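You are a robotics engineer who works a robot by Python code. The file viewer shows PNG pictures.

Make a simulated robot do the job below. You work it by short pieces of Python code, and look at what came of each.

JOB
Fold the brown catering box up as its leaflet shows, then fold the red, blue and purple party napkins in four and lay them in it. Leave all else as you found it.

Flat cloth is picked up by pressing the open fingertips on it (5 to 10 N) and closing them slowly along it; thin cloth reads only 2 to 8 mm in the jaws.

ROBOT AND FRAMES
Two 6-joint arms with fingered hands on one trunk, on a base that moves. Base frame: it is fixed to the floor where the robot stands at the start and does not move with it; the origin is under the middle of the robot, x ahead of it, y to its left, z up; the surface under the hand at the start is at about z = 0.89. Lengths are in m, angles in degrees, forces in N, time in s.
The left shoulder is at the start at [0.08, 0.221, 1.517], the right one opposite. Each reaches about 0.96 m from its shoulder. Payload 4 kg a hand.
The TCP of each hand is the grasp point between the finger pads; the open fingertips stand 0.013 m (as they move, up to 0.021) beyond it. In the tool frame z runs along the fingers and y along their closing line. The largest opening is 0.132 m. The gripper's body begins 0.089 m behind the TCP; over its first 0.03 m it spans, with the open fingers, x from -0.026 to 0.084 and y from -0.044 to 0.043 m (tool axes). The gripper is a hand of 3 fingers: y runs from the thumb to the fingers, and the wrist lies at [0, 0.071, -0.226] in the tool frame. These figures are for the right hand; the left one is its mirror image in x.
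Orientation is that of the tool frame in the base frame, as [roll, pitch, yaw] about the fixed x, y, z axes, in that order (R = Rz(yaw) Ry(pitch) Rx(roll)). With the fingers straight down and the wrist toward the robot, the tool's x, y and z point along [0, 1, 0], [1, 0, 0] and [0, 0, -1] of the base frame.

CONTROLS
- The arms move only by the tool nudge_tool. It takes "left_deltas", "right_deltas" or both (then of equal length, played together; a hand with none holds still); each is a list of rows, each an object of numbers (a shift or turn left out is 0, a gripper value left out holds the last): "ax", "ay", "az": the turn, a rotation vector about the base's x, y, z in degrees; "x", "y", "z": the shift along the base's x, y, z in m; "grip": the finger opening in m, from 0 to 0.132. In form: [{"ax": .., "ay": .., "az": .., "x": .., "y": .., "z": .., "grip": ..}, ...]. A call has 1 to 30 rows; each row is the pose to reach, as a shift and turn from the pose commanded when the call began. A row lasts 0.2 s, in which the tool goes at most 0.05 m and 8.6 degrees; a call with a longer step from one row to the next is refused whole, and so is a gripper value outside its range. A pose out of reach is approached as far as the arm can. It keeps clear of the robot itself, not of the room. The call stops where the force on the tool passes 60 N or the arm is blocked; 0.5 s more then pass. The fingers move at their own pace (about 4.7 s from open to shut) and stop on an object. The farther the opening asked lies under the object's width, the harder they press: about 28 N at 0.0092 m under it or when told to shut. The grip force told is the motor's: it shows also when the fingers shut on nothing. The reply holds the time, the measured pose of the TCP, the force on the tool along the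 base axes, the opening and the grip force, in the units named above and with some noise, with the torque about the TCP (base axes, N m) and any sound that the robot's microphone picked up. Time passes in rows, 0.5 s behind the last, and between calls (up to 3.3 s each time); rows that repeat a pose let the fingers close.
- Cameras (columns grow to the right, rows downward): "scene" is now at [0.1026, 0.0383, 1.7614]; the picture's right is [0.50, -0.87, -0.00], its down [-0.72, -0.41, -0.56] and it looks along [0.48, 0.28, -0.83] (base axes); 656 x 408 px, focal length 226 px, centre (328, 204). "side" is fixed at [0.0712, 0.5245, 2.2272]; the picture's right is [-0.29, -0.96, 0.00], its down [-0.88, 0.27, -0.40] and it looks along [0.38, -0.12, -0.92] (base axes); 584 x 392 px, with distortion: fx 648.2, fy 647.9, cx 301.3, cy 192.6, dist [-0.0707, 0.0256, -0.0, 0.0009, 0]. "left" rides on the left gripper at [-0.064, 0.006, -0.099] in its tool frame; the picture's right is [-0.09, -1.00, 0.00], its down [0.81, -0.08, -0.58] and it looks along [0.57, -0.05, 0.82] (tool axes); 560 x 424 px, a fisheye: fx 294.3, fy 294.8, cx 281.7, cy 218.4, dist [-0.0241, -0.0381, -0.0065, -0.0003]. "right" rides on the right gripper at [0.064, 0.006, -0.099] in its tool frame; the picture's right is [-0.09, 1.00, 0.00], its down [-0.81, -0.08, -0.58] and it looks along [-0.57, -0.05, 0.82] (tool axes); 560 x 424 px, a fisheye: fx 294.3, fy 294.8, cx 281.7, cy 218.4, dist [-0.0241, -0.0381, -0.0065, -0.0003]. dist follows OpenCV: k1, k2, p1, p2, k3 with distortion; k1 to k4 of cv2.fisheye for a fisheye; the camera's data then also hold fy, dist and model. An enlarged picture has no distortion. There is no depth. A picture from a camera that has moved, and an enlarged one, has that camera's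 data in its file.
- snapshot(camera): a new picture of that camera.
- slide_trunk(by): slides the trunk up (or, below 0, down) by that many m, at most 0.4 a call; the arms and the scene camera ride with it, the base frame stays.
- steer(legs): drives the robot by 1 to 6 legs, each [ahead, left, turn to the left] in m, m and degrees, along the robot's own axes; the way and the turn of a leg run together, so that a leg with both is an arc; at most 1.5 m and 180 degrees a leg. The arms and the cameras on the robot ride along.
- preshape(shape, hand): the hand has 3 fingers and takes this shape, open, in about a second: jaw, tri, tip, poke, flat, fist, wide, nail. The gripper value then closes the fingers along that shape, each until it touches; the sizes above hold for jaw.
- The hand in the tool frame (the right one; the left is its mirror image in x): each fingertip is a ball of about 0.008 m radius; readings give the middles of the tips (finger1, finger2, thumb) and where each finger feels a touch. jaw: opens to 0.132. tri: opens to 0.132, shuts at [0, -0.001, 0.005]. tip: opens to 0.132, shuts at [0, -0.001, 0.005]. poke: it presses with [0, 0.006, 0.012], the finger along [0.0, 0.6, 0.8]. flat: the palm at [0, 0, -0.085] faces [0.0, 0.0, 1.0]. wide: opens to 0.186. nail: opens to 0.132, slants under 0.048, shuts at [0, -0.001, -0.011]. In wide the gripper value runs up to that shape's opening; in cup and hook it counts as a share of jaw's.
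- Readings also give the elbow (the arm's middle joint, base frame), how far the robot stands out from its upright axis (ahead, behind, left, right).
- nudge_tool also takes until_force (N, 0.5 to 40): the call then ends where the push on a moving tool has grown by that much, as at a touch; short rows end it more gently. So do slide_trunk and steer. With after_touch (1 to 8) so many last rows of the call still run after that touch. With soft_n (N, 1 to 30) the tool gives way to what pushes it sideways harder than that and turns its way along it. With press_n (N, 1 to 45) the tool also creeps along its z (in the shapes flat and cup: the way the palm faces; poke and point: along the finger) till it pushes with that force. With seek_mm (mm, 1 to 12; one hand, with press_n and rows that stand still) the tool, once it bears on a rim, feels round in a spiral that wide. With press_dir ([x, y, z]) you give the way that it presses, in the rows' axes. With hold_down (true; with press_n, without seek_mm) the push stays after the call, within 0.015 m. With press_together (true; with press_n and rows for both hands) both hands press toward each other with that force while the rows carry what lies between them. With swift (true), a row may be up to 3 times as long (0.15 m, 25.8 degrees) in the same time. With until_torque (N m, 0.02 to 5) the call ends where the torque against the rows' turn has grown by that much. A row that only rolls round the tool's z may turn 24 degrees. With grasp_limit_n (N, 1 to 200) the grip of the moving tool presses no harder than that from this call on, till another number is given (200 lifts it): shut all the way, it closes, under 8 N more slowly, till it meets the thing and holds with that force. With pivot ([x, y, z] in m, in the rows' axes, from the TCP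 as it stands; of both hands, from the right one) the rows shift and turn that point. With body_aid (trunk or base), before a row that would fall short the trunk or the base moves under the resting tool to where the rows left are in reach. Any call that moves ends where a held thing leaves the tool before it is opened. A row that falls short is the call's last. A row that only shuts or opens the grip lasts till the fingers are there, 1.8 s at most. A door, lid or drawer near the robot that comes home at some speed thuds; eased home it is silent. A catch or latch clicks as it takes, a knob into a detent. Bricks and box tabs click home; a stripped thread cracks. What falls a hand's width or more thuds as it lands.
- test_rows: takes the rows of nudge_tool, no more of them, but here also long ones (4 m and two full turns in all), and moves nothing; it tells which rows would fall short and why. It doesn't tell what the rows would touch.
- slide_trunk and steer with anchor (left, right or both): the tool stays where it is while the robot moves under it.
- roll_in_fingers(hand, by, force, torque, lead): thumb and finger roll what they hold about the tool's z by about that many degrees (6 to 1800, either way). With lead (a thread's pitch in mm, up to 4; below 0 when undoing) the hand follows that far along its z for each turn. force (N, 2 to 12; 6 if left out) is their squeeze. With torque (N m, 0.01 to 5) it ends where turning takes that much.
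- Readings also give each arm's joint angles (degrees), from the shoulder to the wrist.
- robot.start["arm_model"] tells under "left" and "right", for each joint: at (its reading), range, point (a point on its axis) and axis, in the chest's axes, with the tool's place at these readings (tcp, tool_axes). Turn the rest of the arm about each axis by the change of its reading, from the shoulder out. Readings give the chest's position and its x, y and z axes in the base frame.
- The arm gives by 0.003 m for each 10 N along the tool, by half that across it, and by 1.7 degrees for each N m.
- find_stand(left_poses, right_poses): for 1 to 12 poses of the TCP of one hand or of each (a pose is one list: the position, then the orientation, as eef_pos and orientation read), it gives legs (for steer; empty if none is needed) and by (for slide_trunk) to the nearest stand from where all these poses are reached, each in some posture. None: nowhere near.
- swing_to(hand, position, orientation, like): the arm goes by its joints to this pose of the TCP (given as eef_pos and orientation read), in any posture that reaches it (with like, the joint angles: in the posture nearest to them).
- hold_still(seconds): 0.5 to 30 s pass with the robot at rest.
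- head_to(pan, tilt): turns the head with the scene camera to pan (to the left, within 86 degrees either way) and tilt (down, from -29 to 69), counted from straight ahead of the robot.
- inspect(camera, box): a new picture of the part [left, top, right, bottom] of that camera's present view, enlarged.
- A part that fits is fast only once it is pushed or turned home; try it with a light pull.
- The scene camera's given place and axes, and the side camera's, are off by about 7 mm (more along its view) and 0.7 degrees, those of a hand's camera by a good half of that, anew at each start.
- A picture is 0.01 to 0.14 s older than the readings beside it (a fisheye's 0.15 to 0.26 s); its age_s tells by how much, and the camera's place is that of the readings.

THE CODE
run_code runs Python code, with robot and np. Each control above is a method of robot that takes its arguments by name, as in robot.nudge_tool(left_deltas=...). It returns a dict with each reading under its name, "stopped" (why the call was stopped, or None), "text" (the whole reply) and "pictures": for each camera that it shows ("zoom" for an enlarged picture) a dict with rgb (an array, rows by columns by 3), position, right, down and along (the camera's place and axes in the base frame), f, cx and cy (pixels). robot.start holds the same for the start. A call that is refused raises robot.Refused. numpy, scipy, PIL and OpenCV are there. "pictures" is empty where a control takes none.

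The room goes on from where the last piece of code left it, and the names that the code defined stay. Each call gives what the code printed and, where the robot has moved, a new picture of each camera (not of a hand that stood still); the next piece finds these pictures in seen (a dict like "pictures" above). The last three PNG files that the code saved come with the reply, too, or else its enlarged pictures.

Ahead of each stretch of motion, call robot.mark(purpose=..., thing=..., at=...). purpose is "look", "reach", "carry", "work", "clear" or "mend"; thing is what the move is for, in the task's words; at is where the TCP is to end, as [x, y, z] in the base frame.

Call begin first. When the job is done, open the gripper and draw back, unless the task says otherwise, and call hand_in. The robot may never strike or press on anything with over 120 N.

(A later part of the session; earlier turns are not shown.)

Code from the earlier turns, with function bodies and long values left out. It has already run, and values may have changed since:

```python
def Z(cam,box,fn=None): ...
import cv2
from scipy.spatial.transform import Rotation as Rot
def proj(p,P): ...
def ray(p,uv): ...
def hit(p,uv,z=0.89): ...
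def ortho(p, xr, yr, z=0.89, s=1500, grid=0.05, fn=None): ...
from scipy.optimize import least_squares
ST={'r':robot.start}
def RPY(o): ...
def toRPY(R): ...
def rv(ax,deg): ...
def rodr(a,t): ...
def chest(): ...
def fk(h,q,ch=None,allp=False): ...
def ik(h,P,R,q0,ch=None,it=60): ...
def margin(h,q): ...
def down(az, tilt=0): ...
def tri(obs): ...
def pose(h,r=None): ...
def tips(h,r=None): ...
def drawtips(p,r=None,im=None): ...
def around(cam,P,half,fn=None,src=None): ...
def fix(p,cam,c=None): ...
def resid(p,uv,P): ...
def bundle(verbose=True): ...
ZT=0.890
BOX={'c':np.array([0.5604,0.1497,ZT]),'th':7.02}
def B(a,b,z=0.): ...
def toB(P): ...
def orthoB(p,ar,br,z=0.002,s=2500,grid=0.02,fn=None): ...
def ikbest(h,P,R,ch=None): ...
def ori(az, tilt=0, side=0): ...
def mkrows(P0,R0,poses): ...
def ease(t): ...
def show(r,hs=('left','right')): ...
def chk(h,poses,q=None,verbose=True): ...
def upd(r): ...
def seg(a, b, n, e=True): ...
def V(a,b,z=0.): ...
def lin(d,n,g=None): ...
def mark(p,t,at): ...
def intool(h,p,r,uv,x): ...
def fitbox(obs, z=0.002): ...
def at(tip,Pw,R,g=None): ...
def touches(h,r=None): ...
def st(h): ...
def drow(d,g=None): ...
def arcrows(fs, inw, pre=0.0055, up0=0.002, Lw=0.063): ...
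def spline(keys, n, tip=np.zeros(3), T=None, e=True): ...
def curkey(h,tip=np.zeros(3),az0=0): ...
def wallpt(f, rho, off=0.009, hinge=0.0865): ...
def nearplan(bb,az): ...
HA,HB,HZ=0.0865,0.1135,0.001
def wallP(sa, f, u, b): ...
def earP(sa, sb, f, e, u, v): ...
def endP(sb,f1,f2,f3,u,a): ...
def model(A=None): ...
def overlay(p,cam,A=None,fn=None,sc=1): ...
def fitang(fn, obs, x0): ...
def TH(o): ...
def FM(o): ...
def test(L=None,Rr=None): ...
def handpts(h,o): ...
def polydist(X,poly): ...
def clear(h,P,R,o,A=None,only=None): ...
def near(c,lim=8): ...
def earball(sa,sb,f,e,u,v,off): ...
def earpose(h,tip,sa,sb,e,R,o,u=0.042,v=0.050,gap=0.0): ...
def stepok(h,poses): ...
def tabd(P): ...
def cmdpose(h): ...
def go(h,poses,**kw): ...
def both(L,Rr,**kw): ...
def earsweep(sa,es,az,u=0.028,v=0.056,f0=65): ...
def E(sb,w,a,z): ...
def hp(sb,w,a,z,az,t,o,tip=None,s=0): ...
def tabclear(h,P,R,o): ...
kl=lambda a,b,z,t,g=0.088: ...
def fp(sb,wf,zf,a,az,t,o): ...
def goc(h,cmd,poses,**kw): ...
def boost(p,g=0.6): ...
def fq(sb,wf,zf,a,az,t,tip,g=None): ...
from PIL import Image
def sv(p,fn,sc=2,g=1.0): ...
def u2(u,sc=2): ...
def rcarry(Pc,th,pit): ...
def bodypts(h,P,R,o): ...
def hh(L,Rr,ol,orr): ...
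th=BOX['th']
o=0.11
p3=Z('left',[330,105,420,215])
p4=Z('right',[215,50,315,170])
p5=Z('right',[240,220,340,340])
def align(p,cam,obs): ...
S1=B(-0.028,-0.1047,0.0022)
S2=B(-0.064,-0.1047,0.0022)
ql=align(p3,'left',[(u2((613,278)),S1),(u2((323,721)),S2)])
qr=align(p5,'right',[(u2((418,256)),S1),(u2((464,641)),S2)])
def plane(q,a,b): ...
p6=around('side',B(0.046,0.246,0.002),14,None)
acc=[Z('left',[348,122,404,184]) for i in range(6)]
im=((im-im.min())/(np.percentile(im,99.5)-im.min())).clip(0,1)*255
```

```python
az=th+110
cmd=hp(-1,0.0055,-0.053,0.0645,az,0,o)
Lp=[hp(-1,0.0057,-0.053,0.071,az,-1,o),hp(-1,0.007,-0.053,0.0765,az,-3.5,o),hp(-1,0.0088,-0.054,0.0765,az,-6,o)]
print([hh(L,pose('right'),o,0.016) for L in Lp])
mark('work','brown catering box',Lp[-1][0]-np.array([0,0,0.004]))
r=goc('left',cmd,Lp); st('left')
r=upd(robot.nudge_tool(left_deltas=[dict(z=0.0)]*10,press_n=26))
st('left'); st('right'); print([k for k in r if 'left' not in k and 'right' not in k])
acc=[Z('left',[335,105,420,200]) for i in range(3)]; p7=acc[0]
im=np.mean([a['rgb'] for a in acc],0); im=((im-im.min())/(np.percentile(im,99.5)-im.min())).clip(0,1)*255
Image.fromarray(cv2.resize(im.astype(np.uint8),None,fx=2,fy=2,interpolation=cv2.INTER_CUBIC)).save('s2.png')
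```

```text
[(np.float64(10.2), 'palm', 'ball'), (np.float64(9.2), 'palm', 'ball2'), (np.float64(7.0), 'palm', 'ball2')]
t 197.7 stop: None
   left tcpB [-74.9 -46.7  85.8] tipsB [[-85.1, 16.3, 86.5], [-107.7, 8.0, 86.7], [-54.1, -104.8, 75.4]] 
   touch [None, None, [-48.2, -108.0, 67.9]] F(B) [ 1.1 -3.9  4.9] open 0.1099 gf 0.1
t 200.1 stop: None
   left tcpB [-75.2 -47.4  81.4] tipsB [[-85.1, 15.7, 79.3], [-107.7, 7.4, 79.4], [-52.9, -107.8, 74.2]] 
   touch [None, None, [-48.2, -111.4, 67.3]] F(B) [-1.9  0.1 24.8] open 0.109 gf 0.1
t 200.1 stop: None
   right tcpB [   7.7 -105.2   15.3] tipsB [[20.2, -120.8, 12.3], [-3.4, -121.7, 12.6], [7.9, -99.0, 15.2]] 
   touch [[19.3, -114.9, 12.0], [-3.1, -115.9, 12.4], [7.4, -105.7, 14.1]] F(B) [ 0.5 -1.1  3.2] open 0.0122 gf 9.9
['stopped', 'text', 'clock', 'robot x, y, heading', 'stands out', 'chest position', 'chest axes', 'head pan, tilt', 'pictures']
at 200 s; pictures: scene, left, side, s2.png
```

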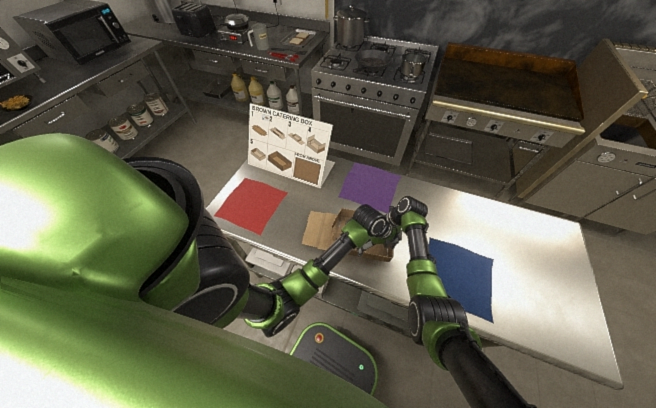

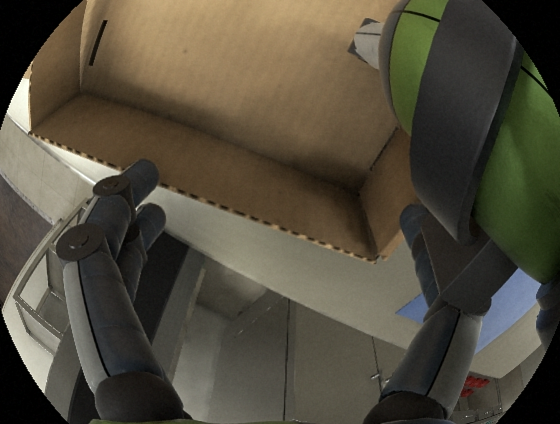

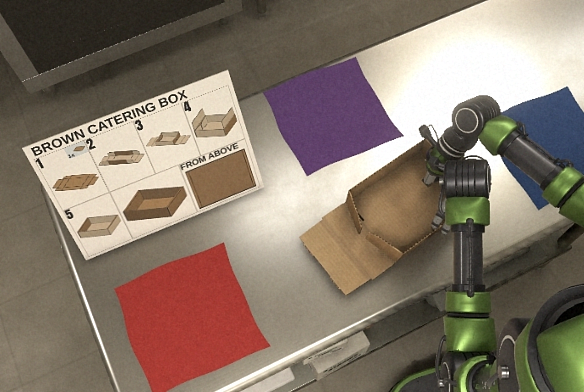

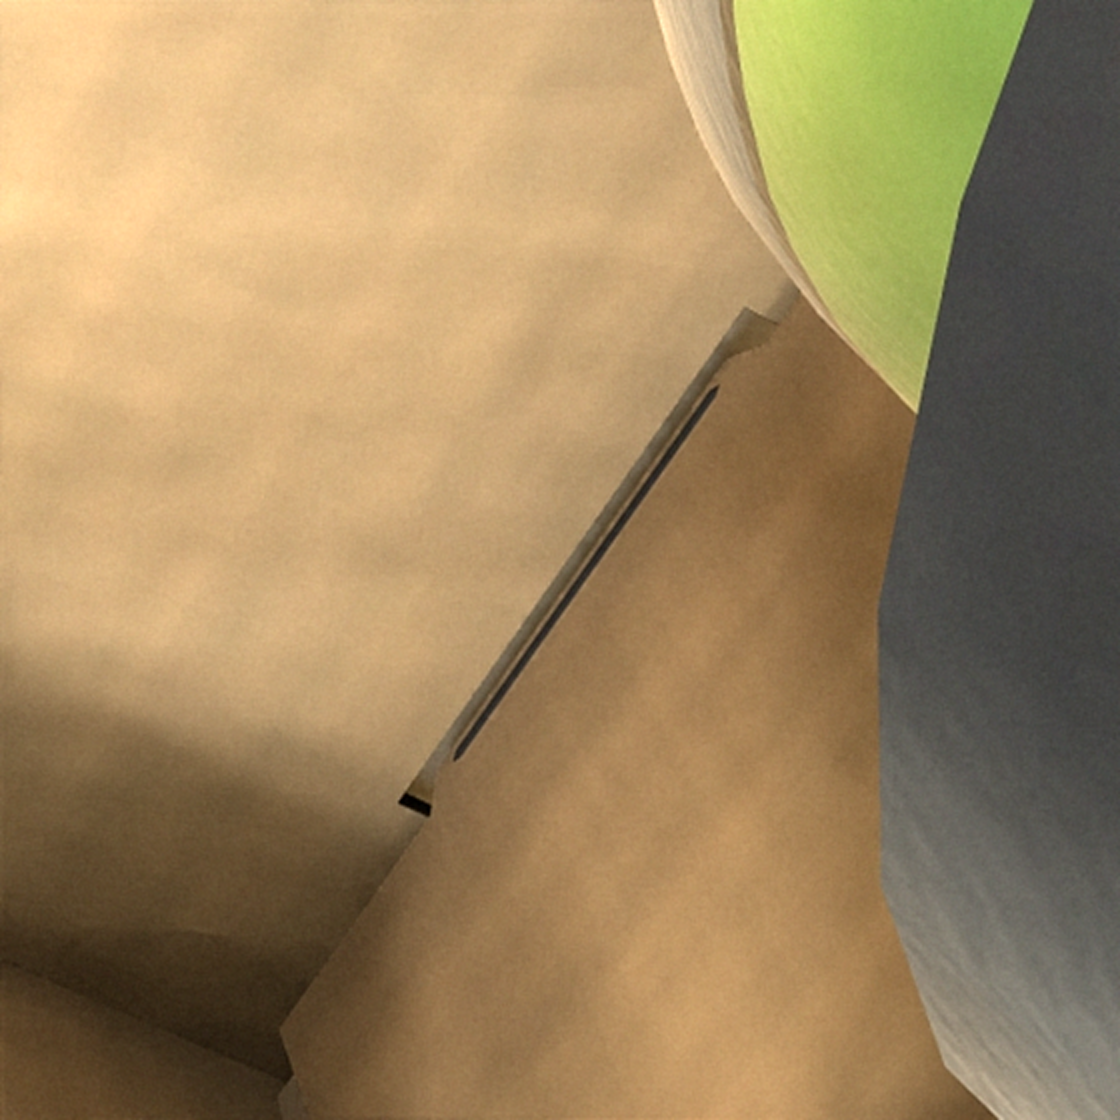

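```python
def avg(cam,box,fn,n=6,crop=None,sc=2):
    acc=[Z(cam,box) for i in range(n)]; im=np.mean([a['rgb'] for a in acc],0)
    if crop: im=im[crop[1]:crop[3],crop[0]:crop[2]]
    lo,hi=np.percentile(im,0.05),np.percentile(im,99.5); im=((im-lo)/(hi-lo)).clip(0,1)*255
    Image.fromarray(cv2.resize(im.astype(np.uint8),None,fx=sc,fy=sc,interpolation=cv2.INTER_CUBIC)).save(fn); return acc[0]
p5=avg('right',[255,240,315,300],'s1.png')
p4=avg('right',[215,65,315,165],'s2.png')
r=robot.snapshot(camera='right'); Image.fromarray(cv2.resize(boost(r['pictures']['right'],0.7),None,fx=2,fy=2,interpolation=cv2.INTER_CUBIC)).save('s3.png')
```

```text
at 200 s; pictures: s1.png, s2.png, s3.png
```

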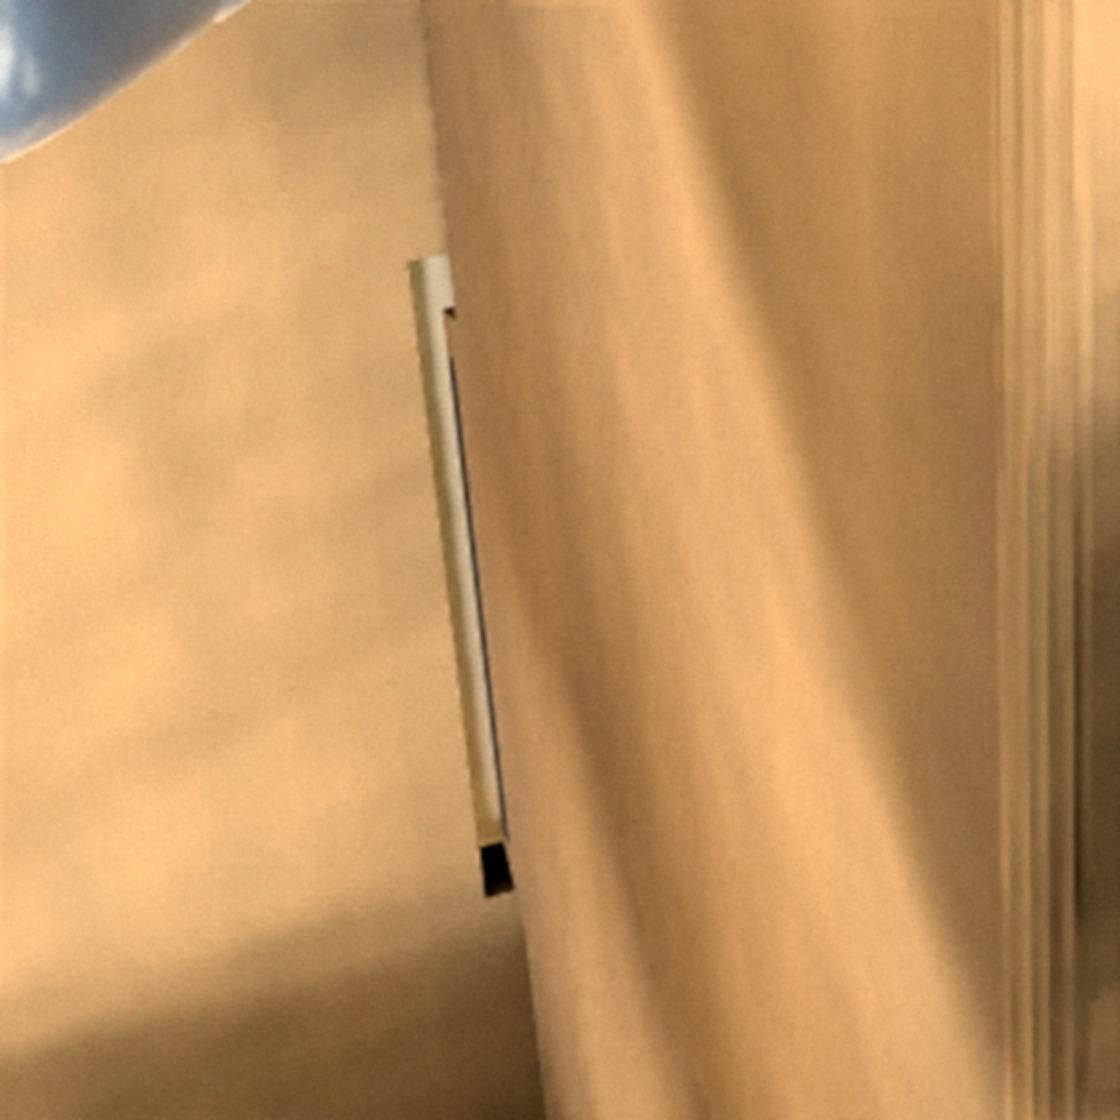

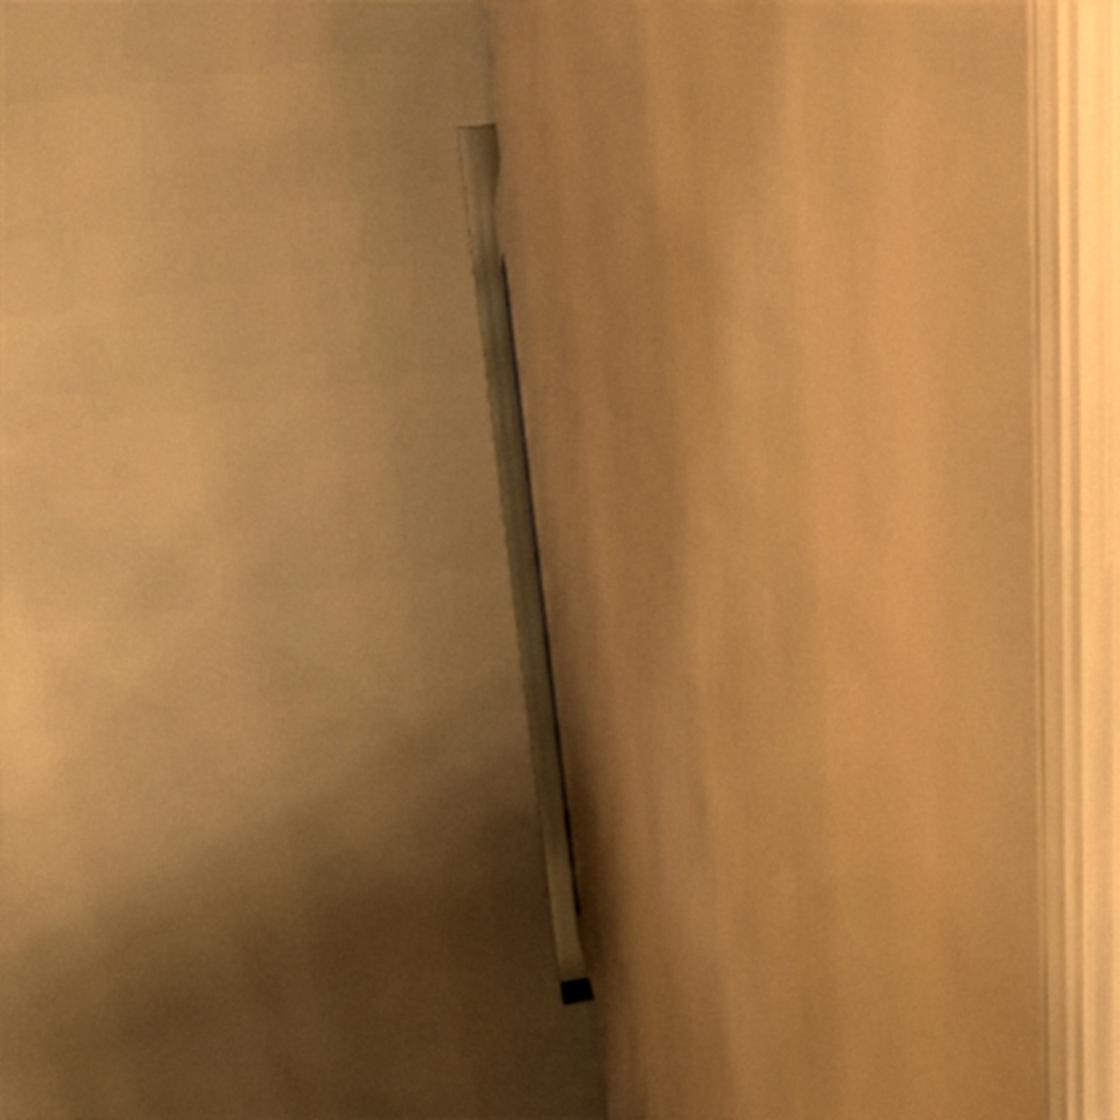

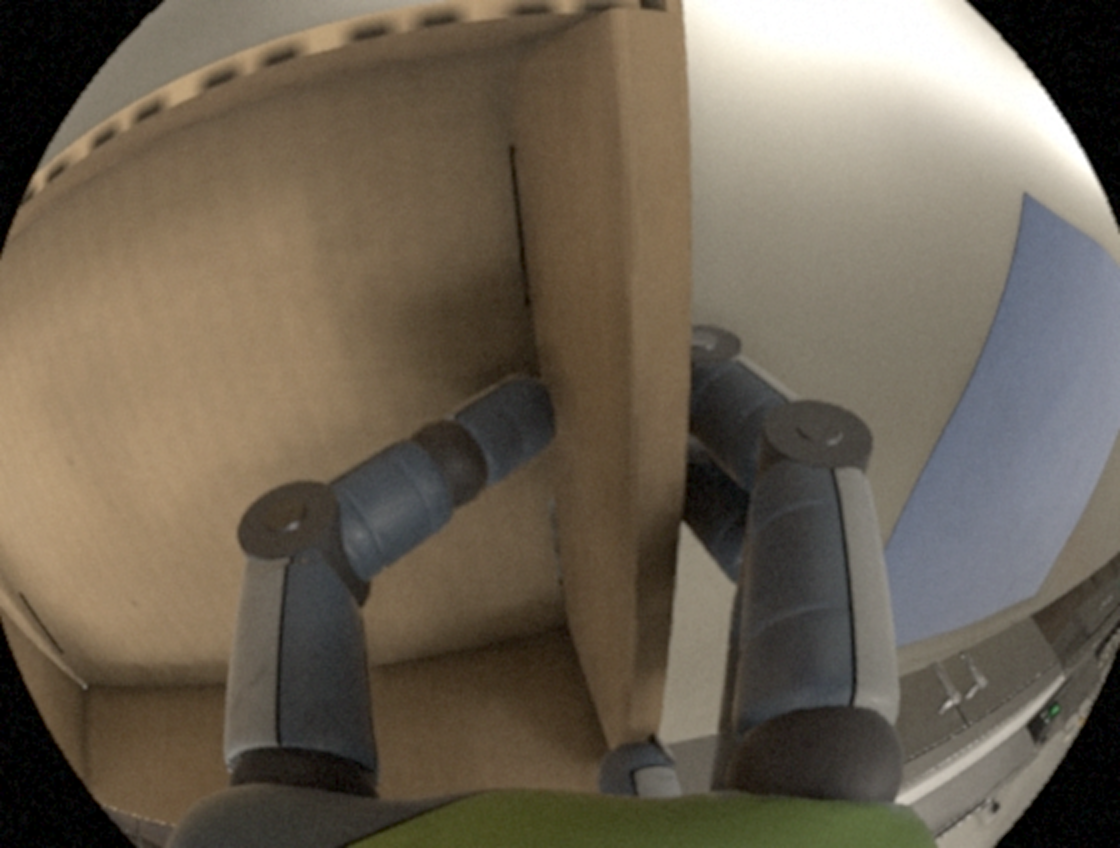

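```python
def adep(p,cam,s,c):
    f=fix(p,cam); o_=toB(f['position'])
    S=[toB(hit(f,u2(u),ZT+0.0022)) for u in s]; Cc=[toB(hit(f,u2(u),ZT+0.0022)) for u in c]
    sa=np.mean(S,0)[0]; ca=np.mean(Cc,0)[0]
    print('slot',np.round([x[0]*1000 for x in S],1),'caps',np.round([x[0]*1000 for x in Cc],1),'cam',(o_*1000).round(0),'dz',round(1000*(ca-sa)/(ca-o_[0])*(o_[2]-0.0022),2))
adep(p5,'right',[(409,261),(485,897)],[(451,352),(508,840)])
adep(p4,'right',[(457,127),(563,1004)],[(502,255),(578,917)])
adep(p7,'left',[(745,307),(398,804)],[(718,386),(455,761)])
# tab on the flat flap
f=fix(p6,'side')
for nm,u in (('root1',(298,182)),('tip1',(286,216)),('cap1',(305,218)),('cap2',(476,433)),('tip2',(474,452)),('root2',(512,452))):
    print(nm,(1000*toB(hit(f,u2(u,1.5),ZT+0.0022))).round(1))
```

```text
slot [-29.8 -65.9] caps [-34.7 -62.7] cam [ 75. -93. 123.] dz 0.85
slot [62.7 26.4] caps [58.  30.5] cam [ 75. -93. 123.] dz 1.25
slot [-29.4 -65.3] caps [-33.9 -61.1] cam [-13. -24. 183.] dz 0.8
root1 [ 62.3 246.    2.2]
tip1 [ 60.2 249.    2.2]
cap1 [ 58.9 247.7   2.2]
cap2 [ 31.8 247.6   2.2]
tip2 [ 30.4 248.9   2.2]
root2 [ 28.2 246.    2.2]
at 200 s; pictures: none, as the robot has not moved
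```

```python
p2=around('scene',B(-0.05,-0.11,0.06),12,None); overlay(p2,'scene',fn='s1.png',sc=2)
p8=avg('right',[275,335,365,415],'s2.png',3)
ps=around('side',B(0,0.15,0.02),70,None); overlay(ps,'side',fn='s3.png',sc=2)
print(ST['r']['left_touch'],ST['r']['left_fingertips'],ST['r']['left_moment'],ST['r']['left_ft_force'],ST['r']['left_orientation'])
```

```text
[None, None, [-0.0037, -0.07, 0.011]] [[-0.012, 0.0625, 0.005], [0.0121, 0.0624, 0.0048], [-0.0005, -0.0647, 0.0043]] [-1.06, -0.89, -0.13] [-1.8, -0.5, 24.8] [177.4, 0.3, -140.6]
at 200 s; pictures: s1.png, s2.png, s3.png
```

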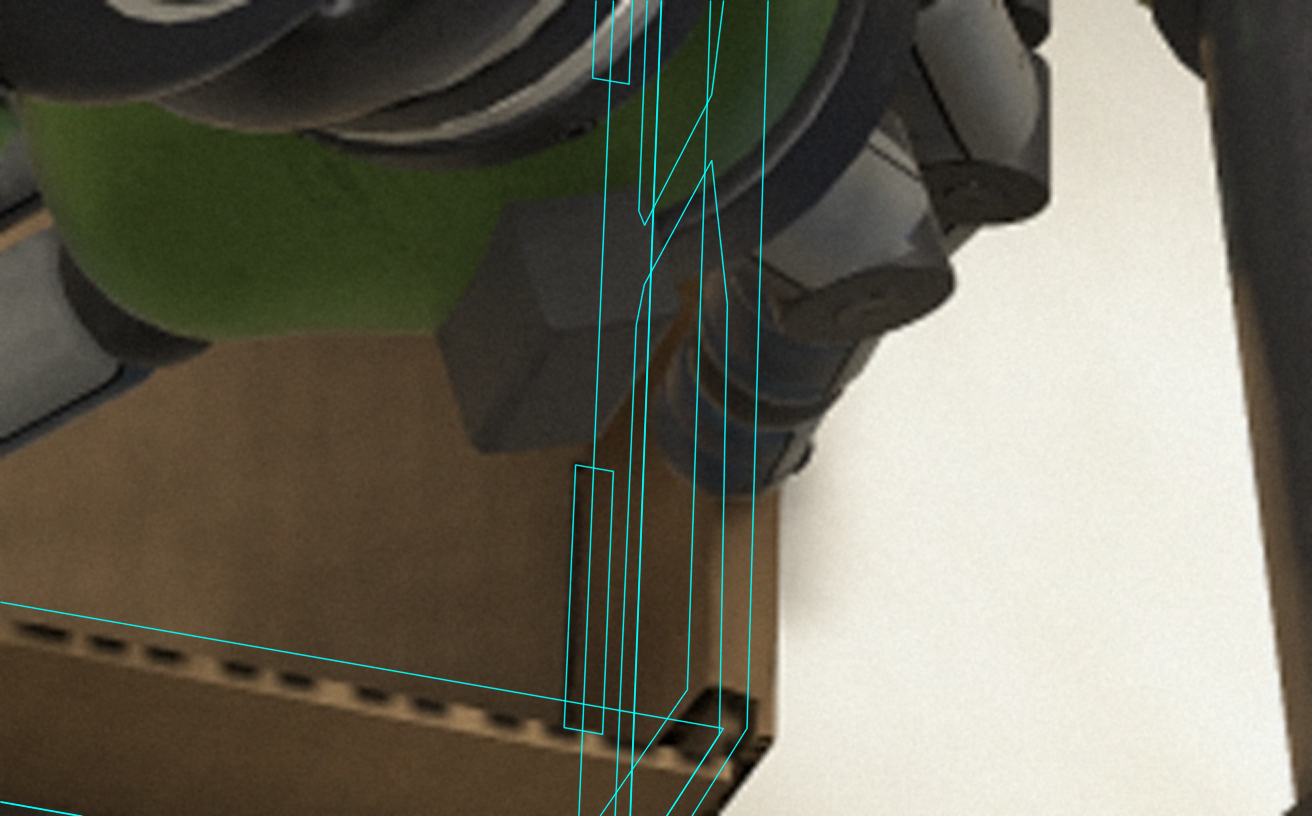

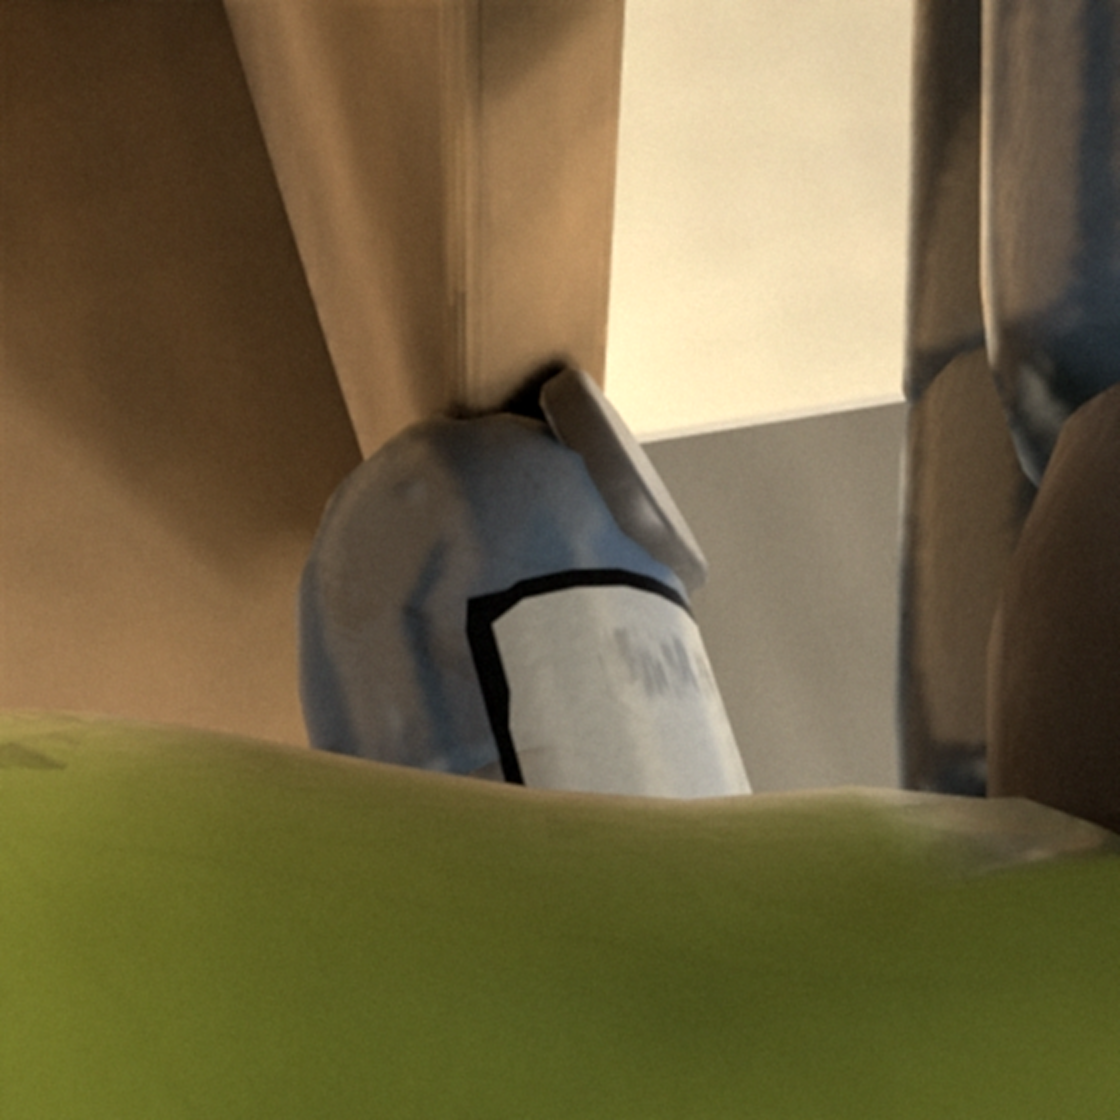

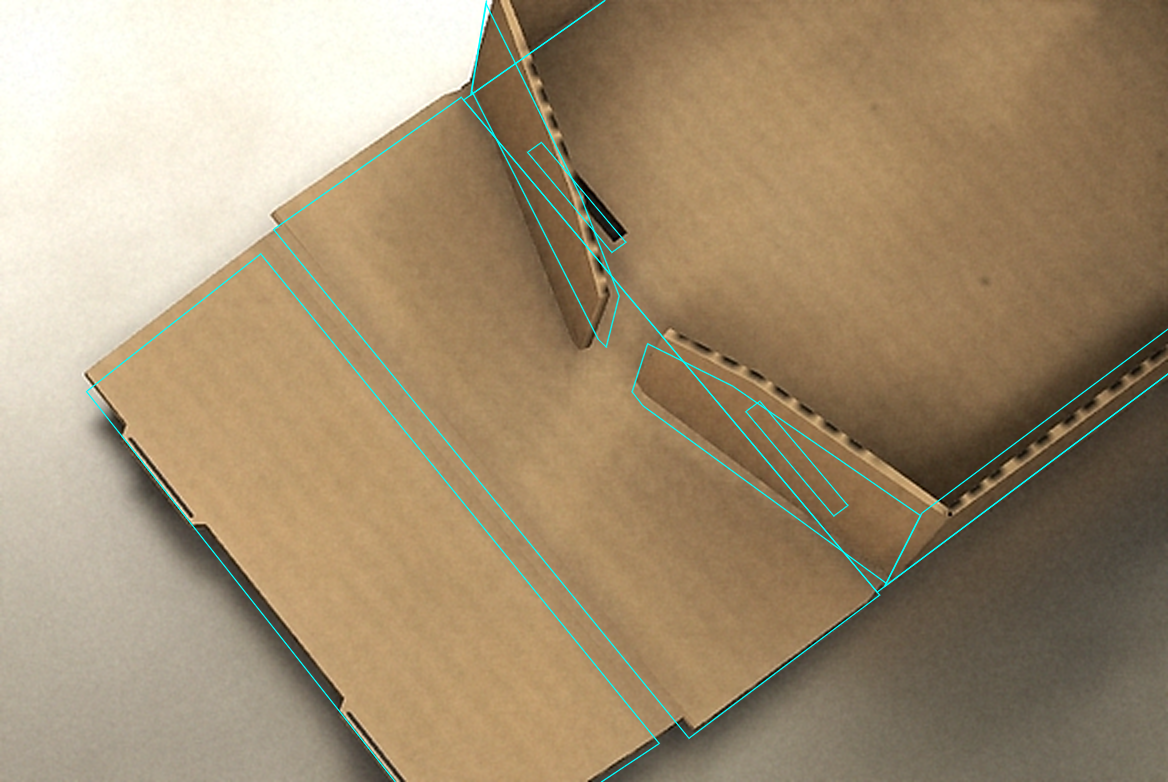

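```python
cmd=hp(-1,0.0085,-0.054,0.0635,az,-6,o)
az2=th+120
Lp=[hp(-1,0.0085,-0.054,0.072,az,-6,o),hp(-1,0.0085,-0.054,0.0795,az+2,-4,o),hp(-1,0.0088,-0.053,0.080,az+6,-1.5,o),hp(-1,0.009,-0.052,0.079,az2,0.5,o)]
print([hh(L,pose('right'),o,0.016) for L in Lp]); chk('left',Lp)
mark('work','brown catering box',Lp[-1][0]-np.array([0,0,0.004]))
r=goc('left',cmd,Lp); st('left')
t=toB(tips('left'))[2]; dw=(-HB+0.0088)-t[1]; print('dw',dw)
d=V(0,1,0)
rows=[drow(d*(dw+x)) for x in (0,0.0015,0.003,0.0038,0.004,0.004,0.004,0.004,0.004)]
if abs(dw)<0.004:
    r=upd(robot.nudge_tool(left_deltas=rows,press_n=30))
    st('left'); st('right'); print([k for k in r if 'left' not in k and 'right' not in k])
    p5=avg('right',[255,240,315,300],'s1.png',3); p8=avg('right',[275,335,365,415],'s2.png',2)
```

```text
[(np.float64(6.7), 'cam', 'ball'), (np.float64(11.3), 'palm', 'ball2'), (np.float64(14.1), 'th2.4', 'ball'), (np.float64(15.7), 'th2.4', 'ball')]
left bad [] min margin 13.4 end [-20.  -3. 108.  14. -68. 159.]
t 201.5 stop: None
   left tcpB [-85.1 -47.1  79.6] tipsB [[-105.9, 12.9, 73.5], [-126.8, 0.7, 73.7], [-54.1, -101.5, 76.5]] 
   touch [None, None, [-50.1, -107.3, 68.0]] F(B) [-0.7 -0.9  5.1] open 0.1099 gf 0.1
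dw -0.0032108755953460244
t 204.0 stop: None
   left tcpB [-83.2 -50.7  72.6] tipsB [[-103.2, 9.1, 62.3], [-124.1, -2.9, 62.4], [-50.5, -108.4, 74.0]] 
   touch [None, None, [-44.0, -113.0, 68.5]] F(B) [-3.8 -1.1 29.5] open 0.1105 gf 0.0
t 204.0 stop: None
   right tcpB [   7.9 -105.5   15.3] tipsB [[20.4, -121.0, 12.3], [-3.2, -122.0, 12.6], [8.1, -99.3, 15.2]] 
   touch [[20.1, -116.0, 13.6], [-4.1, -114.5, 12.6], [8.5, -106.4, 15.0]] F(B) [ 2.5 -1.6  1.9] open 0.0119 gf 10.2
['stopped', 'text', 'clock', 'robot x, y, heading', 'stands out', 'chest position', 'chest axes', 'head pan, tilt', 'pictures']
at 204 s; pictures: scene, left, side, s1.png, s2.png
```

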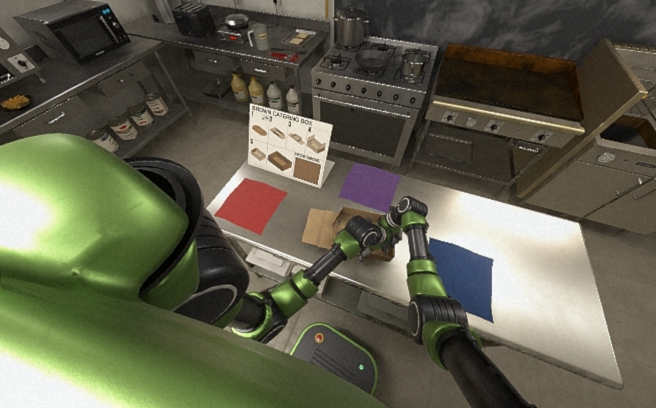

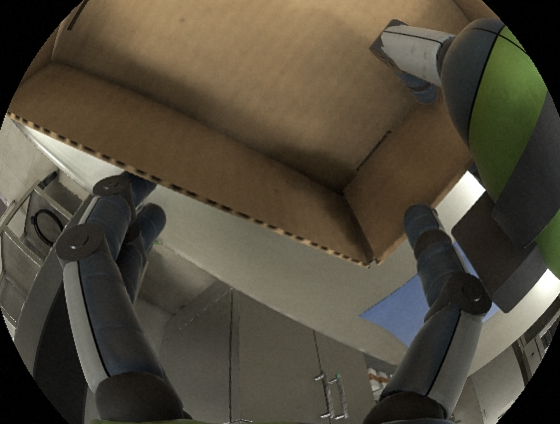

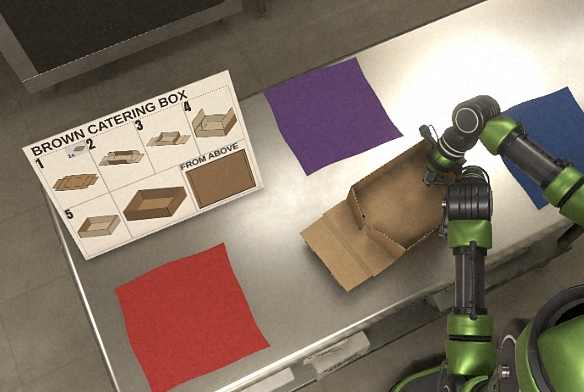

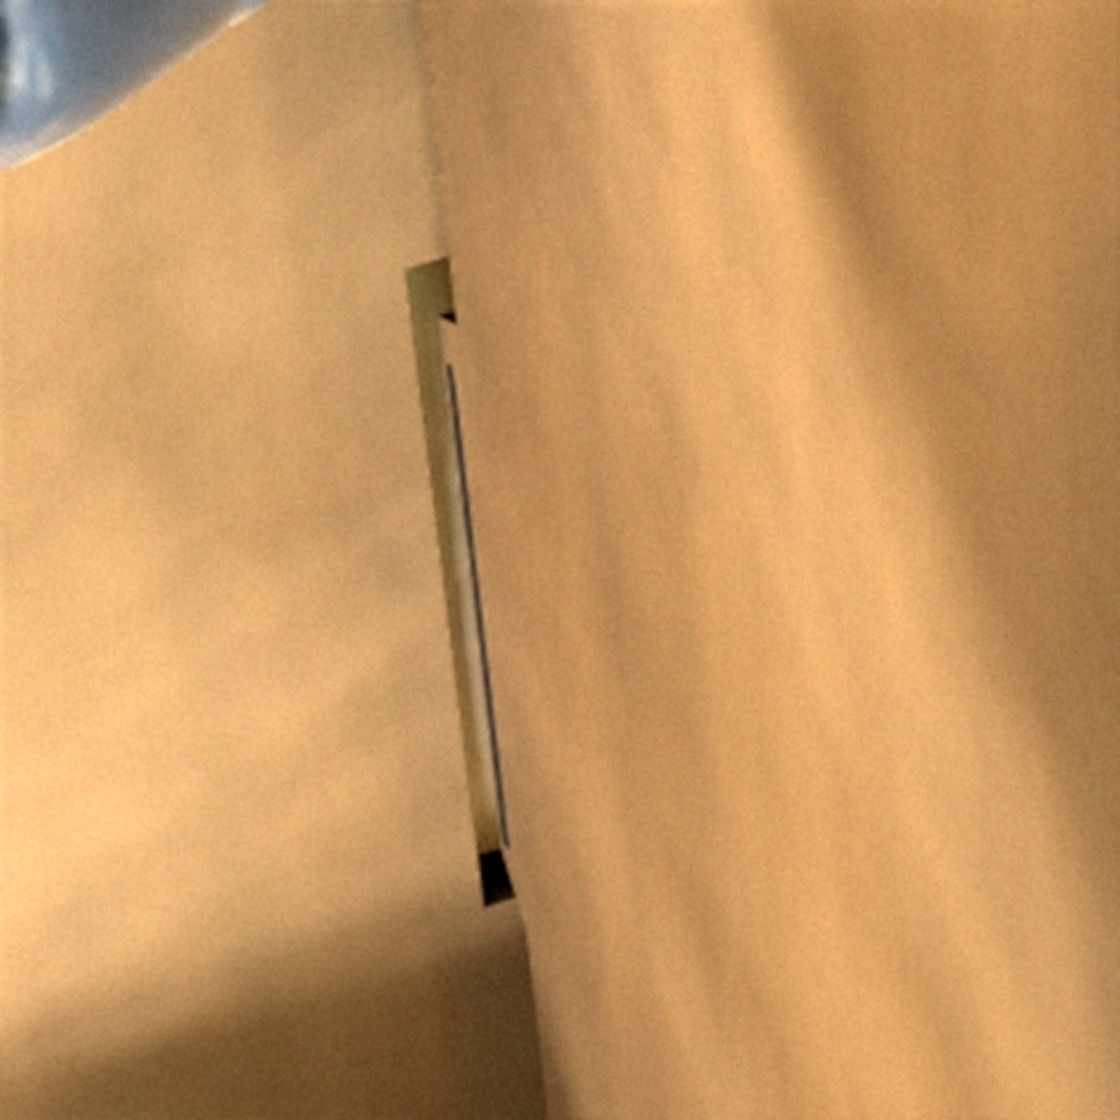

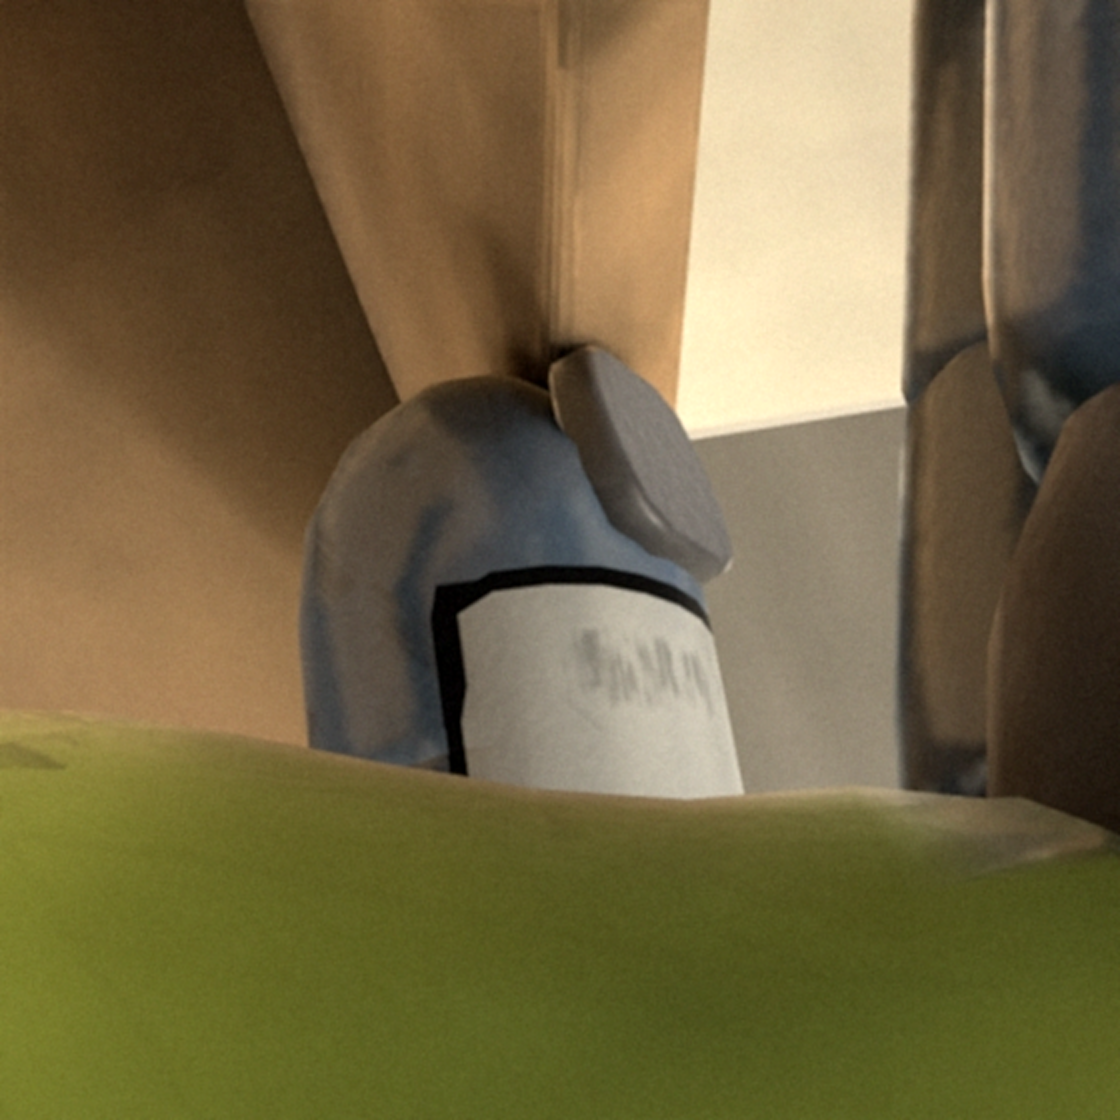

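```python
mark('work','brown catering box',pose('left')[0]+V(0,0.006,0))
r=upd(robot.nudge_tool(left_deltas=lin(V(0,0.0065,0),3))); st('left')
r=upd(robot.nudge_tool(right_deltas=[dict(x=0,y=0,z=0,grip=0.0)]*3,grasp_limit_n=5)); st('right'); st('left'); print([k for k in r if 'left' not in k and 'right' not in k])
p5=avg('right',[255,240,315,300],'s1.png',3); p8=avg('right',[275,335,365,415],'s2.png',2)
```

```text
t 205.1 stop: None
   left tcpB [-82.9 -45.1  72.9] tipsB [[-103.1, 14.6, 62.6], [-124.0, 2.6, 62.7], [-51.1, -101.2, 74.2]] 
   touch [None, None, [-44.0, -107.2, 67.9]] F(B) [-4.1 -2.9 30. ] open 0.1099 gf 0.1
t 206.2 stop: None
   right tcpB [   7.7 -105.2   15.7] tipsB [[20.2, -120.7, 12.7], [-3.3, -121.7, 13.0], [7.8, -97.2, 13.3]] 
   touch [[19.7, -113.5, 12.5], [-2.9, -114.5, 12.2], [8.0, -104.1, 14.1]] F(B) [ 2.2 -1.3  2.2] open 0.011 gf 5.0
t 206.2 stop: None
   left tcpB [-82.6 -45.   72.9] tipsB [[-102.7, 14.7, 62.6], [-123.7, 2.7, 62.7], [-51.0, -101.3, 74.2]] 
   touch [None, None, [-43.9, -107.6, 67.2]] F(B) [-3.5 -2.9 29.9] open 0.1099 gf 0.0
['stopped', 'text', 'clock', 'robot x, y, heading', 'stands out', 'chest position', 'chest axes', 'head pan, tilt', 'pictures']
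at 206 s; pictures: scene, left, side, s1.png, s2.png
```

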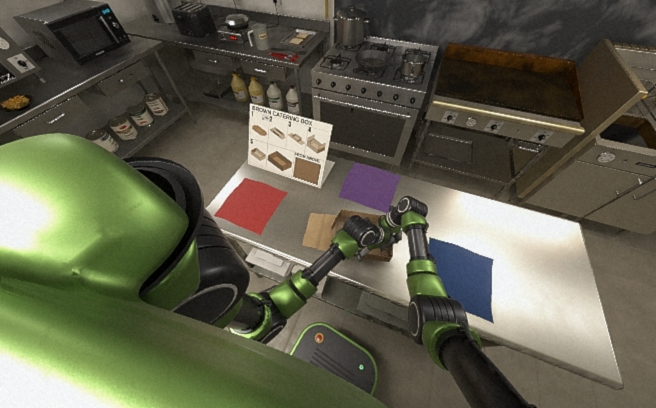

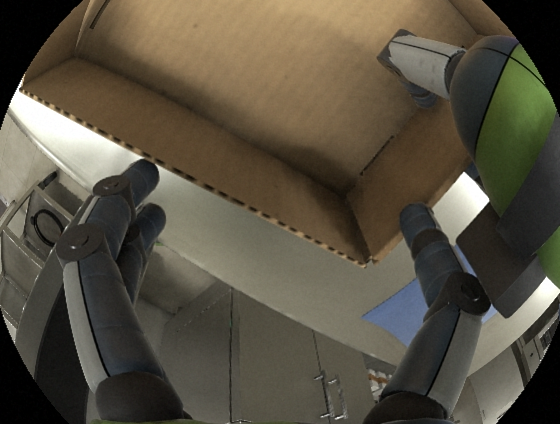

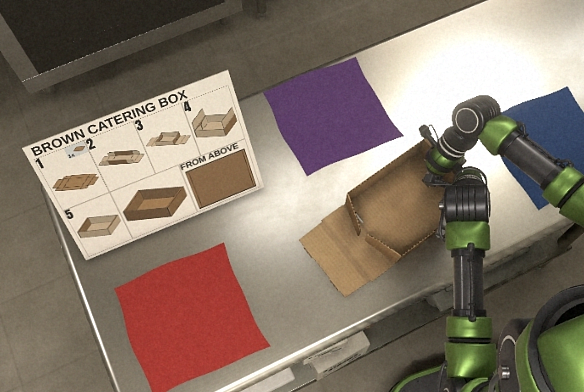

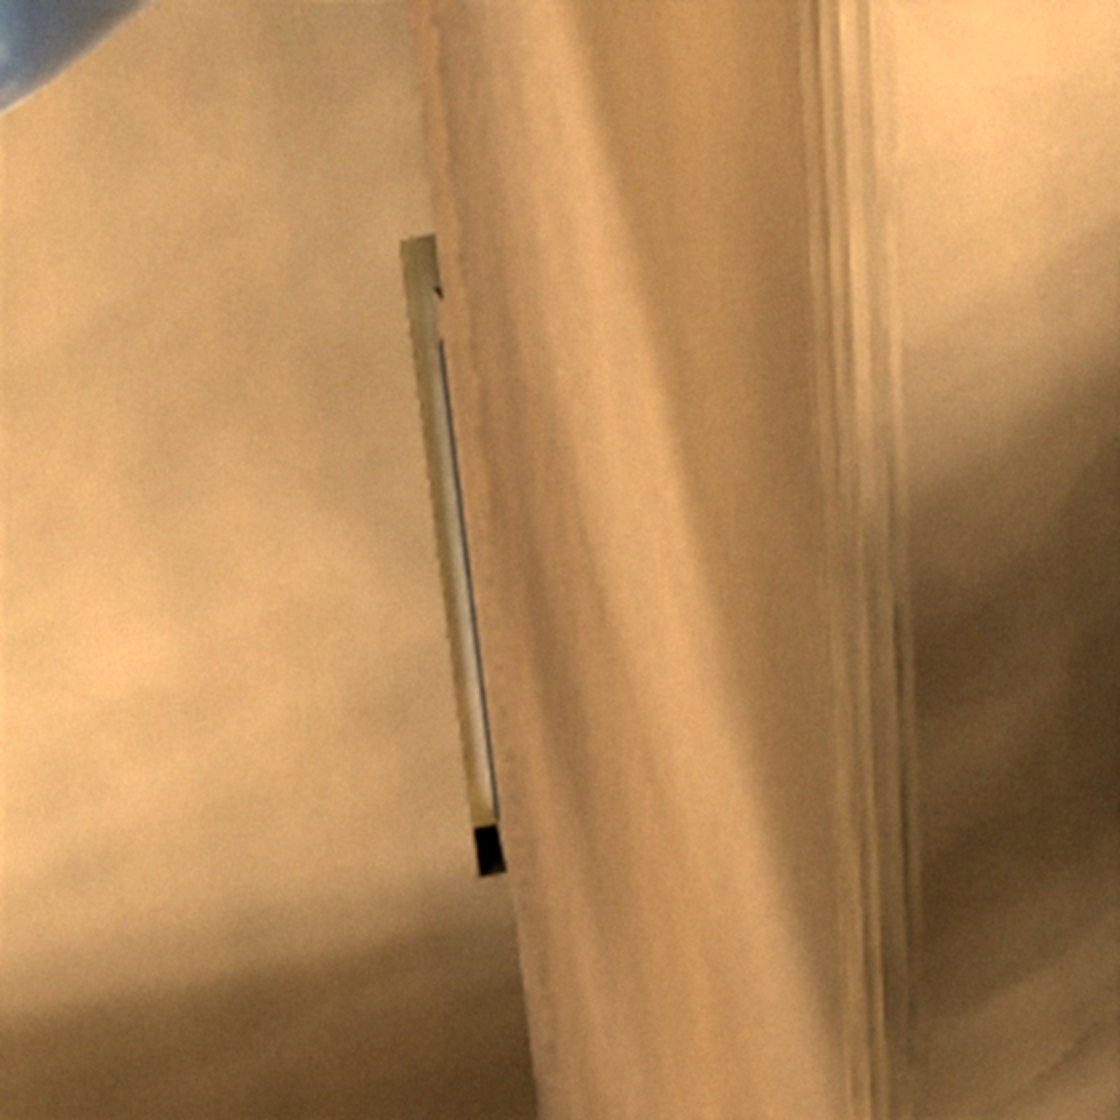

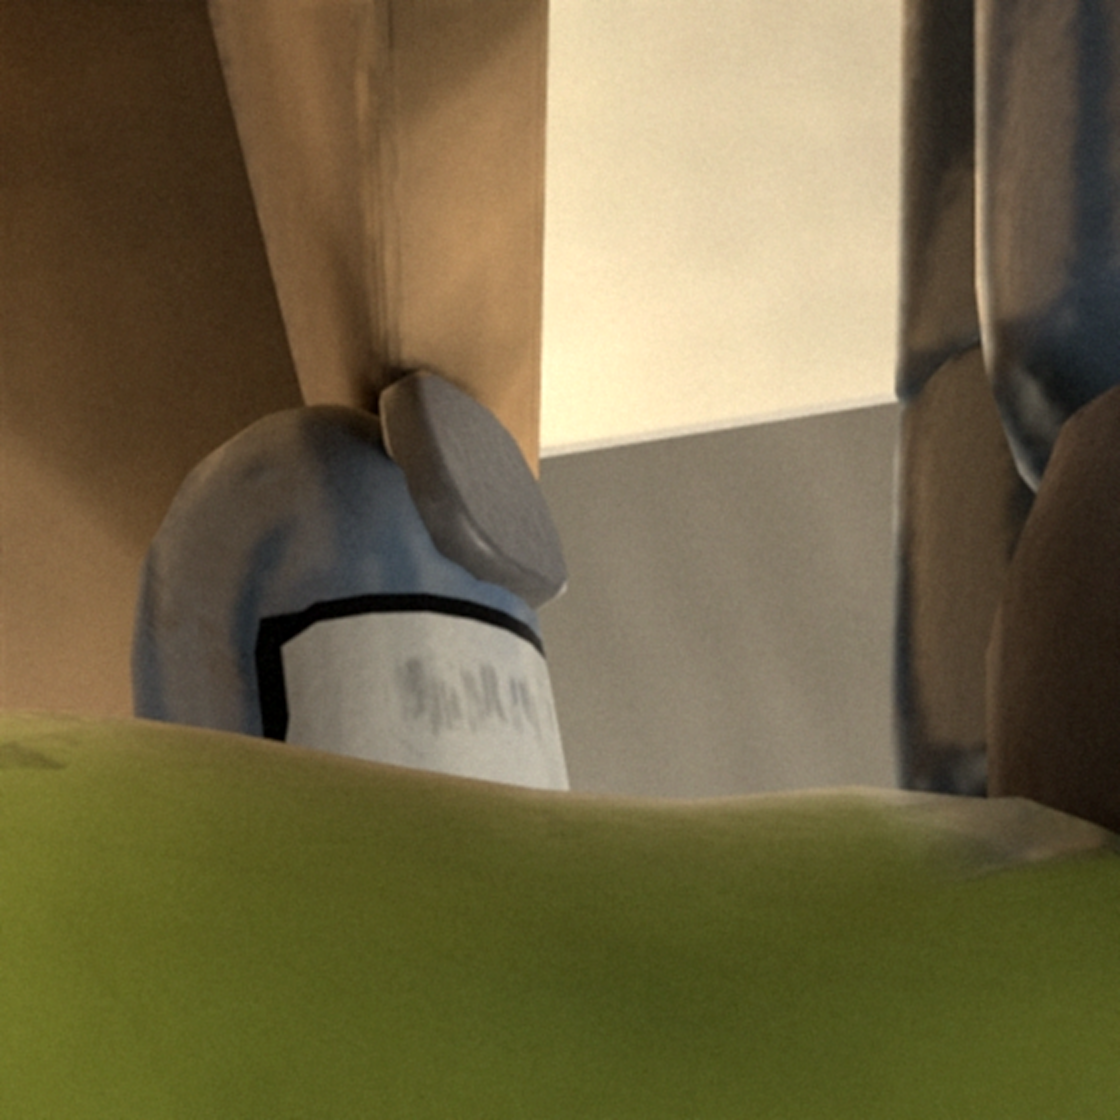

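```python
mark('work','brown catering box',pose('right')[0])
r=upd(robot.nudge_tool(right_deltas=[dict(x=0,y=0,z=0,grip=0.019)]*2,grasp_limit_n=200)); st('right'); st('left'); print([k for k in r if 'left' not in k and 'right' not in k])
p5=avg('right',[255,240,315,300],'s1.png',3); p4=avg('right',[215,65,315,165],'s2.png',3)
```

```text
t 207.9 stop: None
   right tcpB [   6.  -105.5   15.5] tipsB [[18.6, -125.4, 12.9], [-6.4, -124.6, 12.3], [6.4, -94.2, 13.0]] 
   touch [None, None, [3.6, -96.5, 3.1]] F(B) [-0.1 -2.5  5.3] open 0.0183 gf 0.1
t 207.9 stop: None
   left tcpB [-82.5 -45.4  73. ] tipsB [[-102.8, 14.3, 62.8], [-123.6, 2.3, 62.8], [-50.7, -100.6, 74.0]] 
   touch [None, None, [-44.2, -106.0, 66.5]] F(B) [-2.2 -3.5 29.3] open 0.1096 gf 0.0
['stopped', 'text', 'clock', 'robot x, y, heading', 'stands out', 'chest position', 'chest axes', 'head pan, tilt', 'pictures']
at 208 s; pictures: scene, right, side, s1.png, s2.png
```

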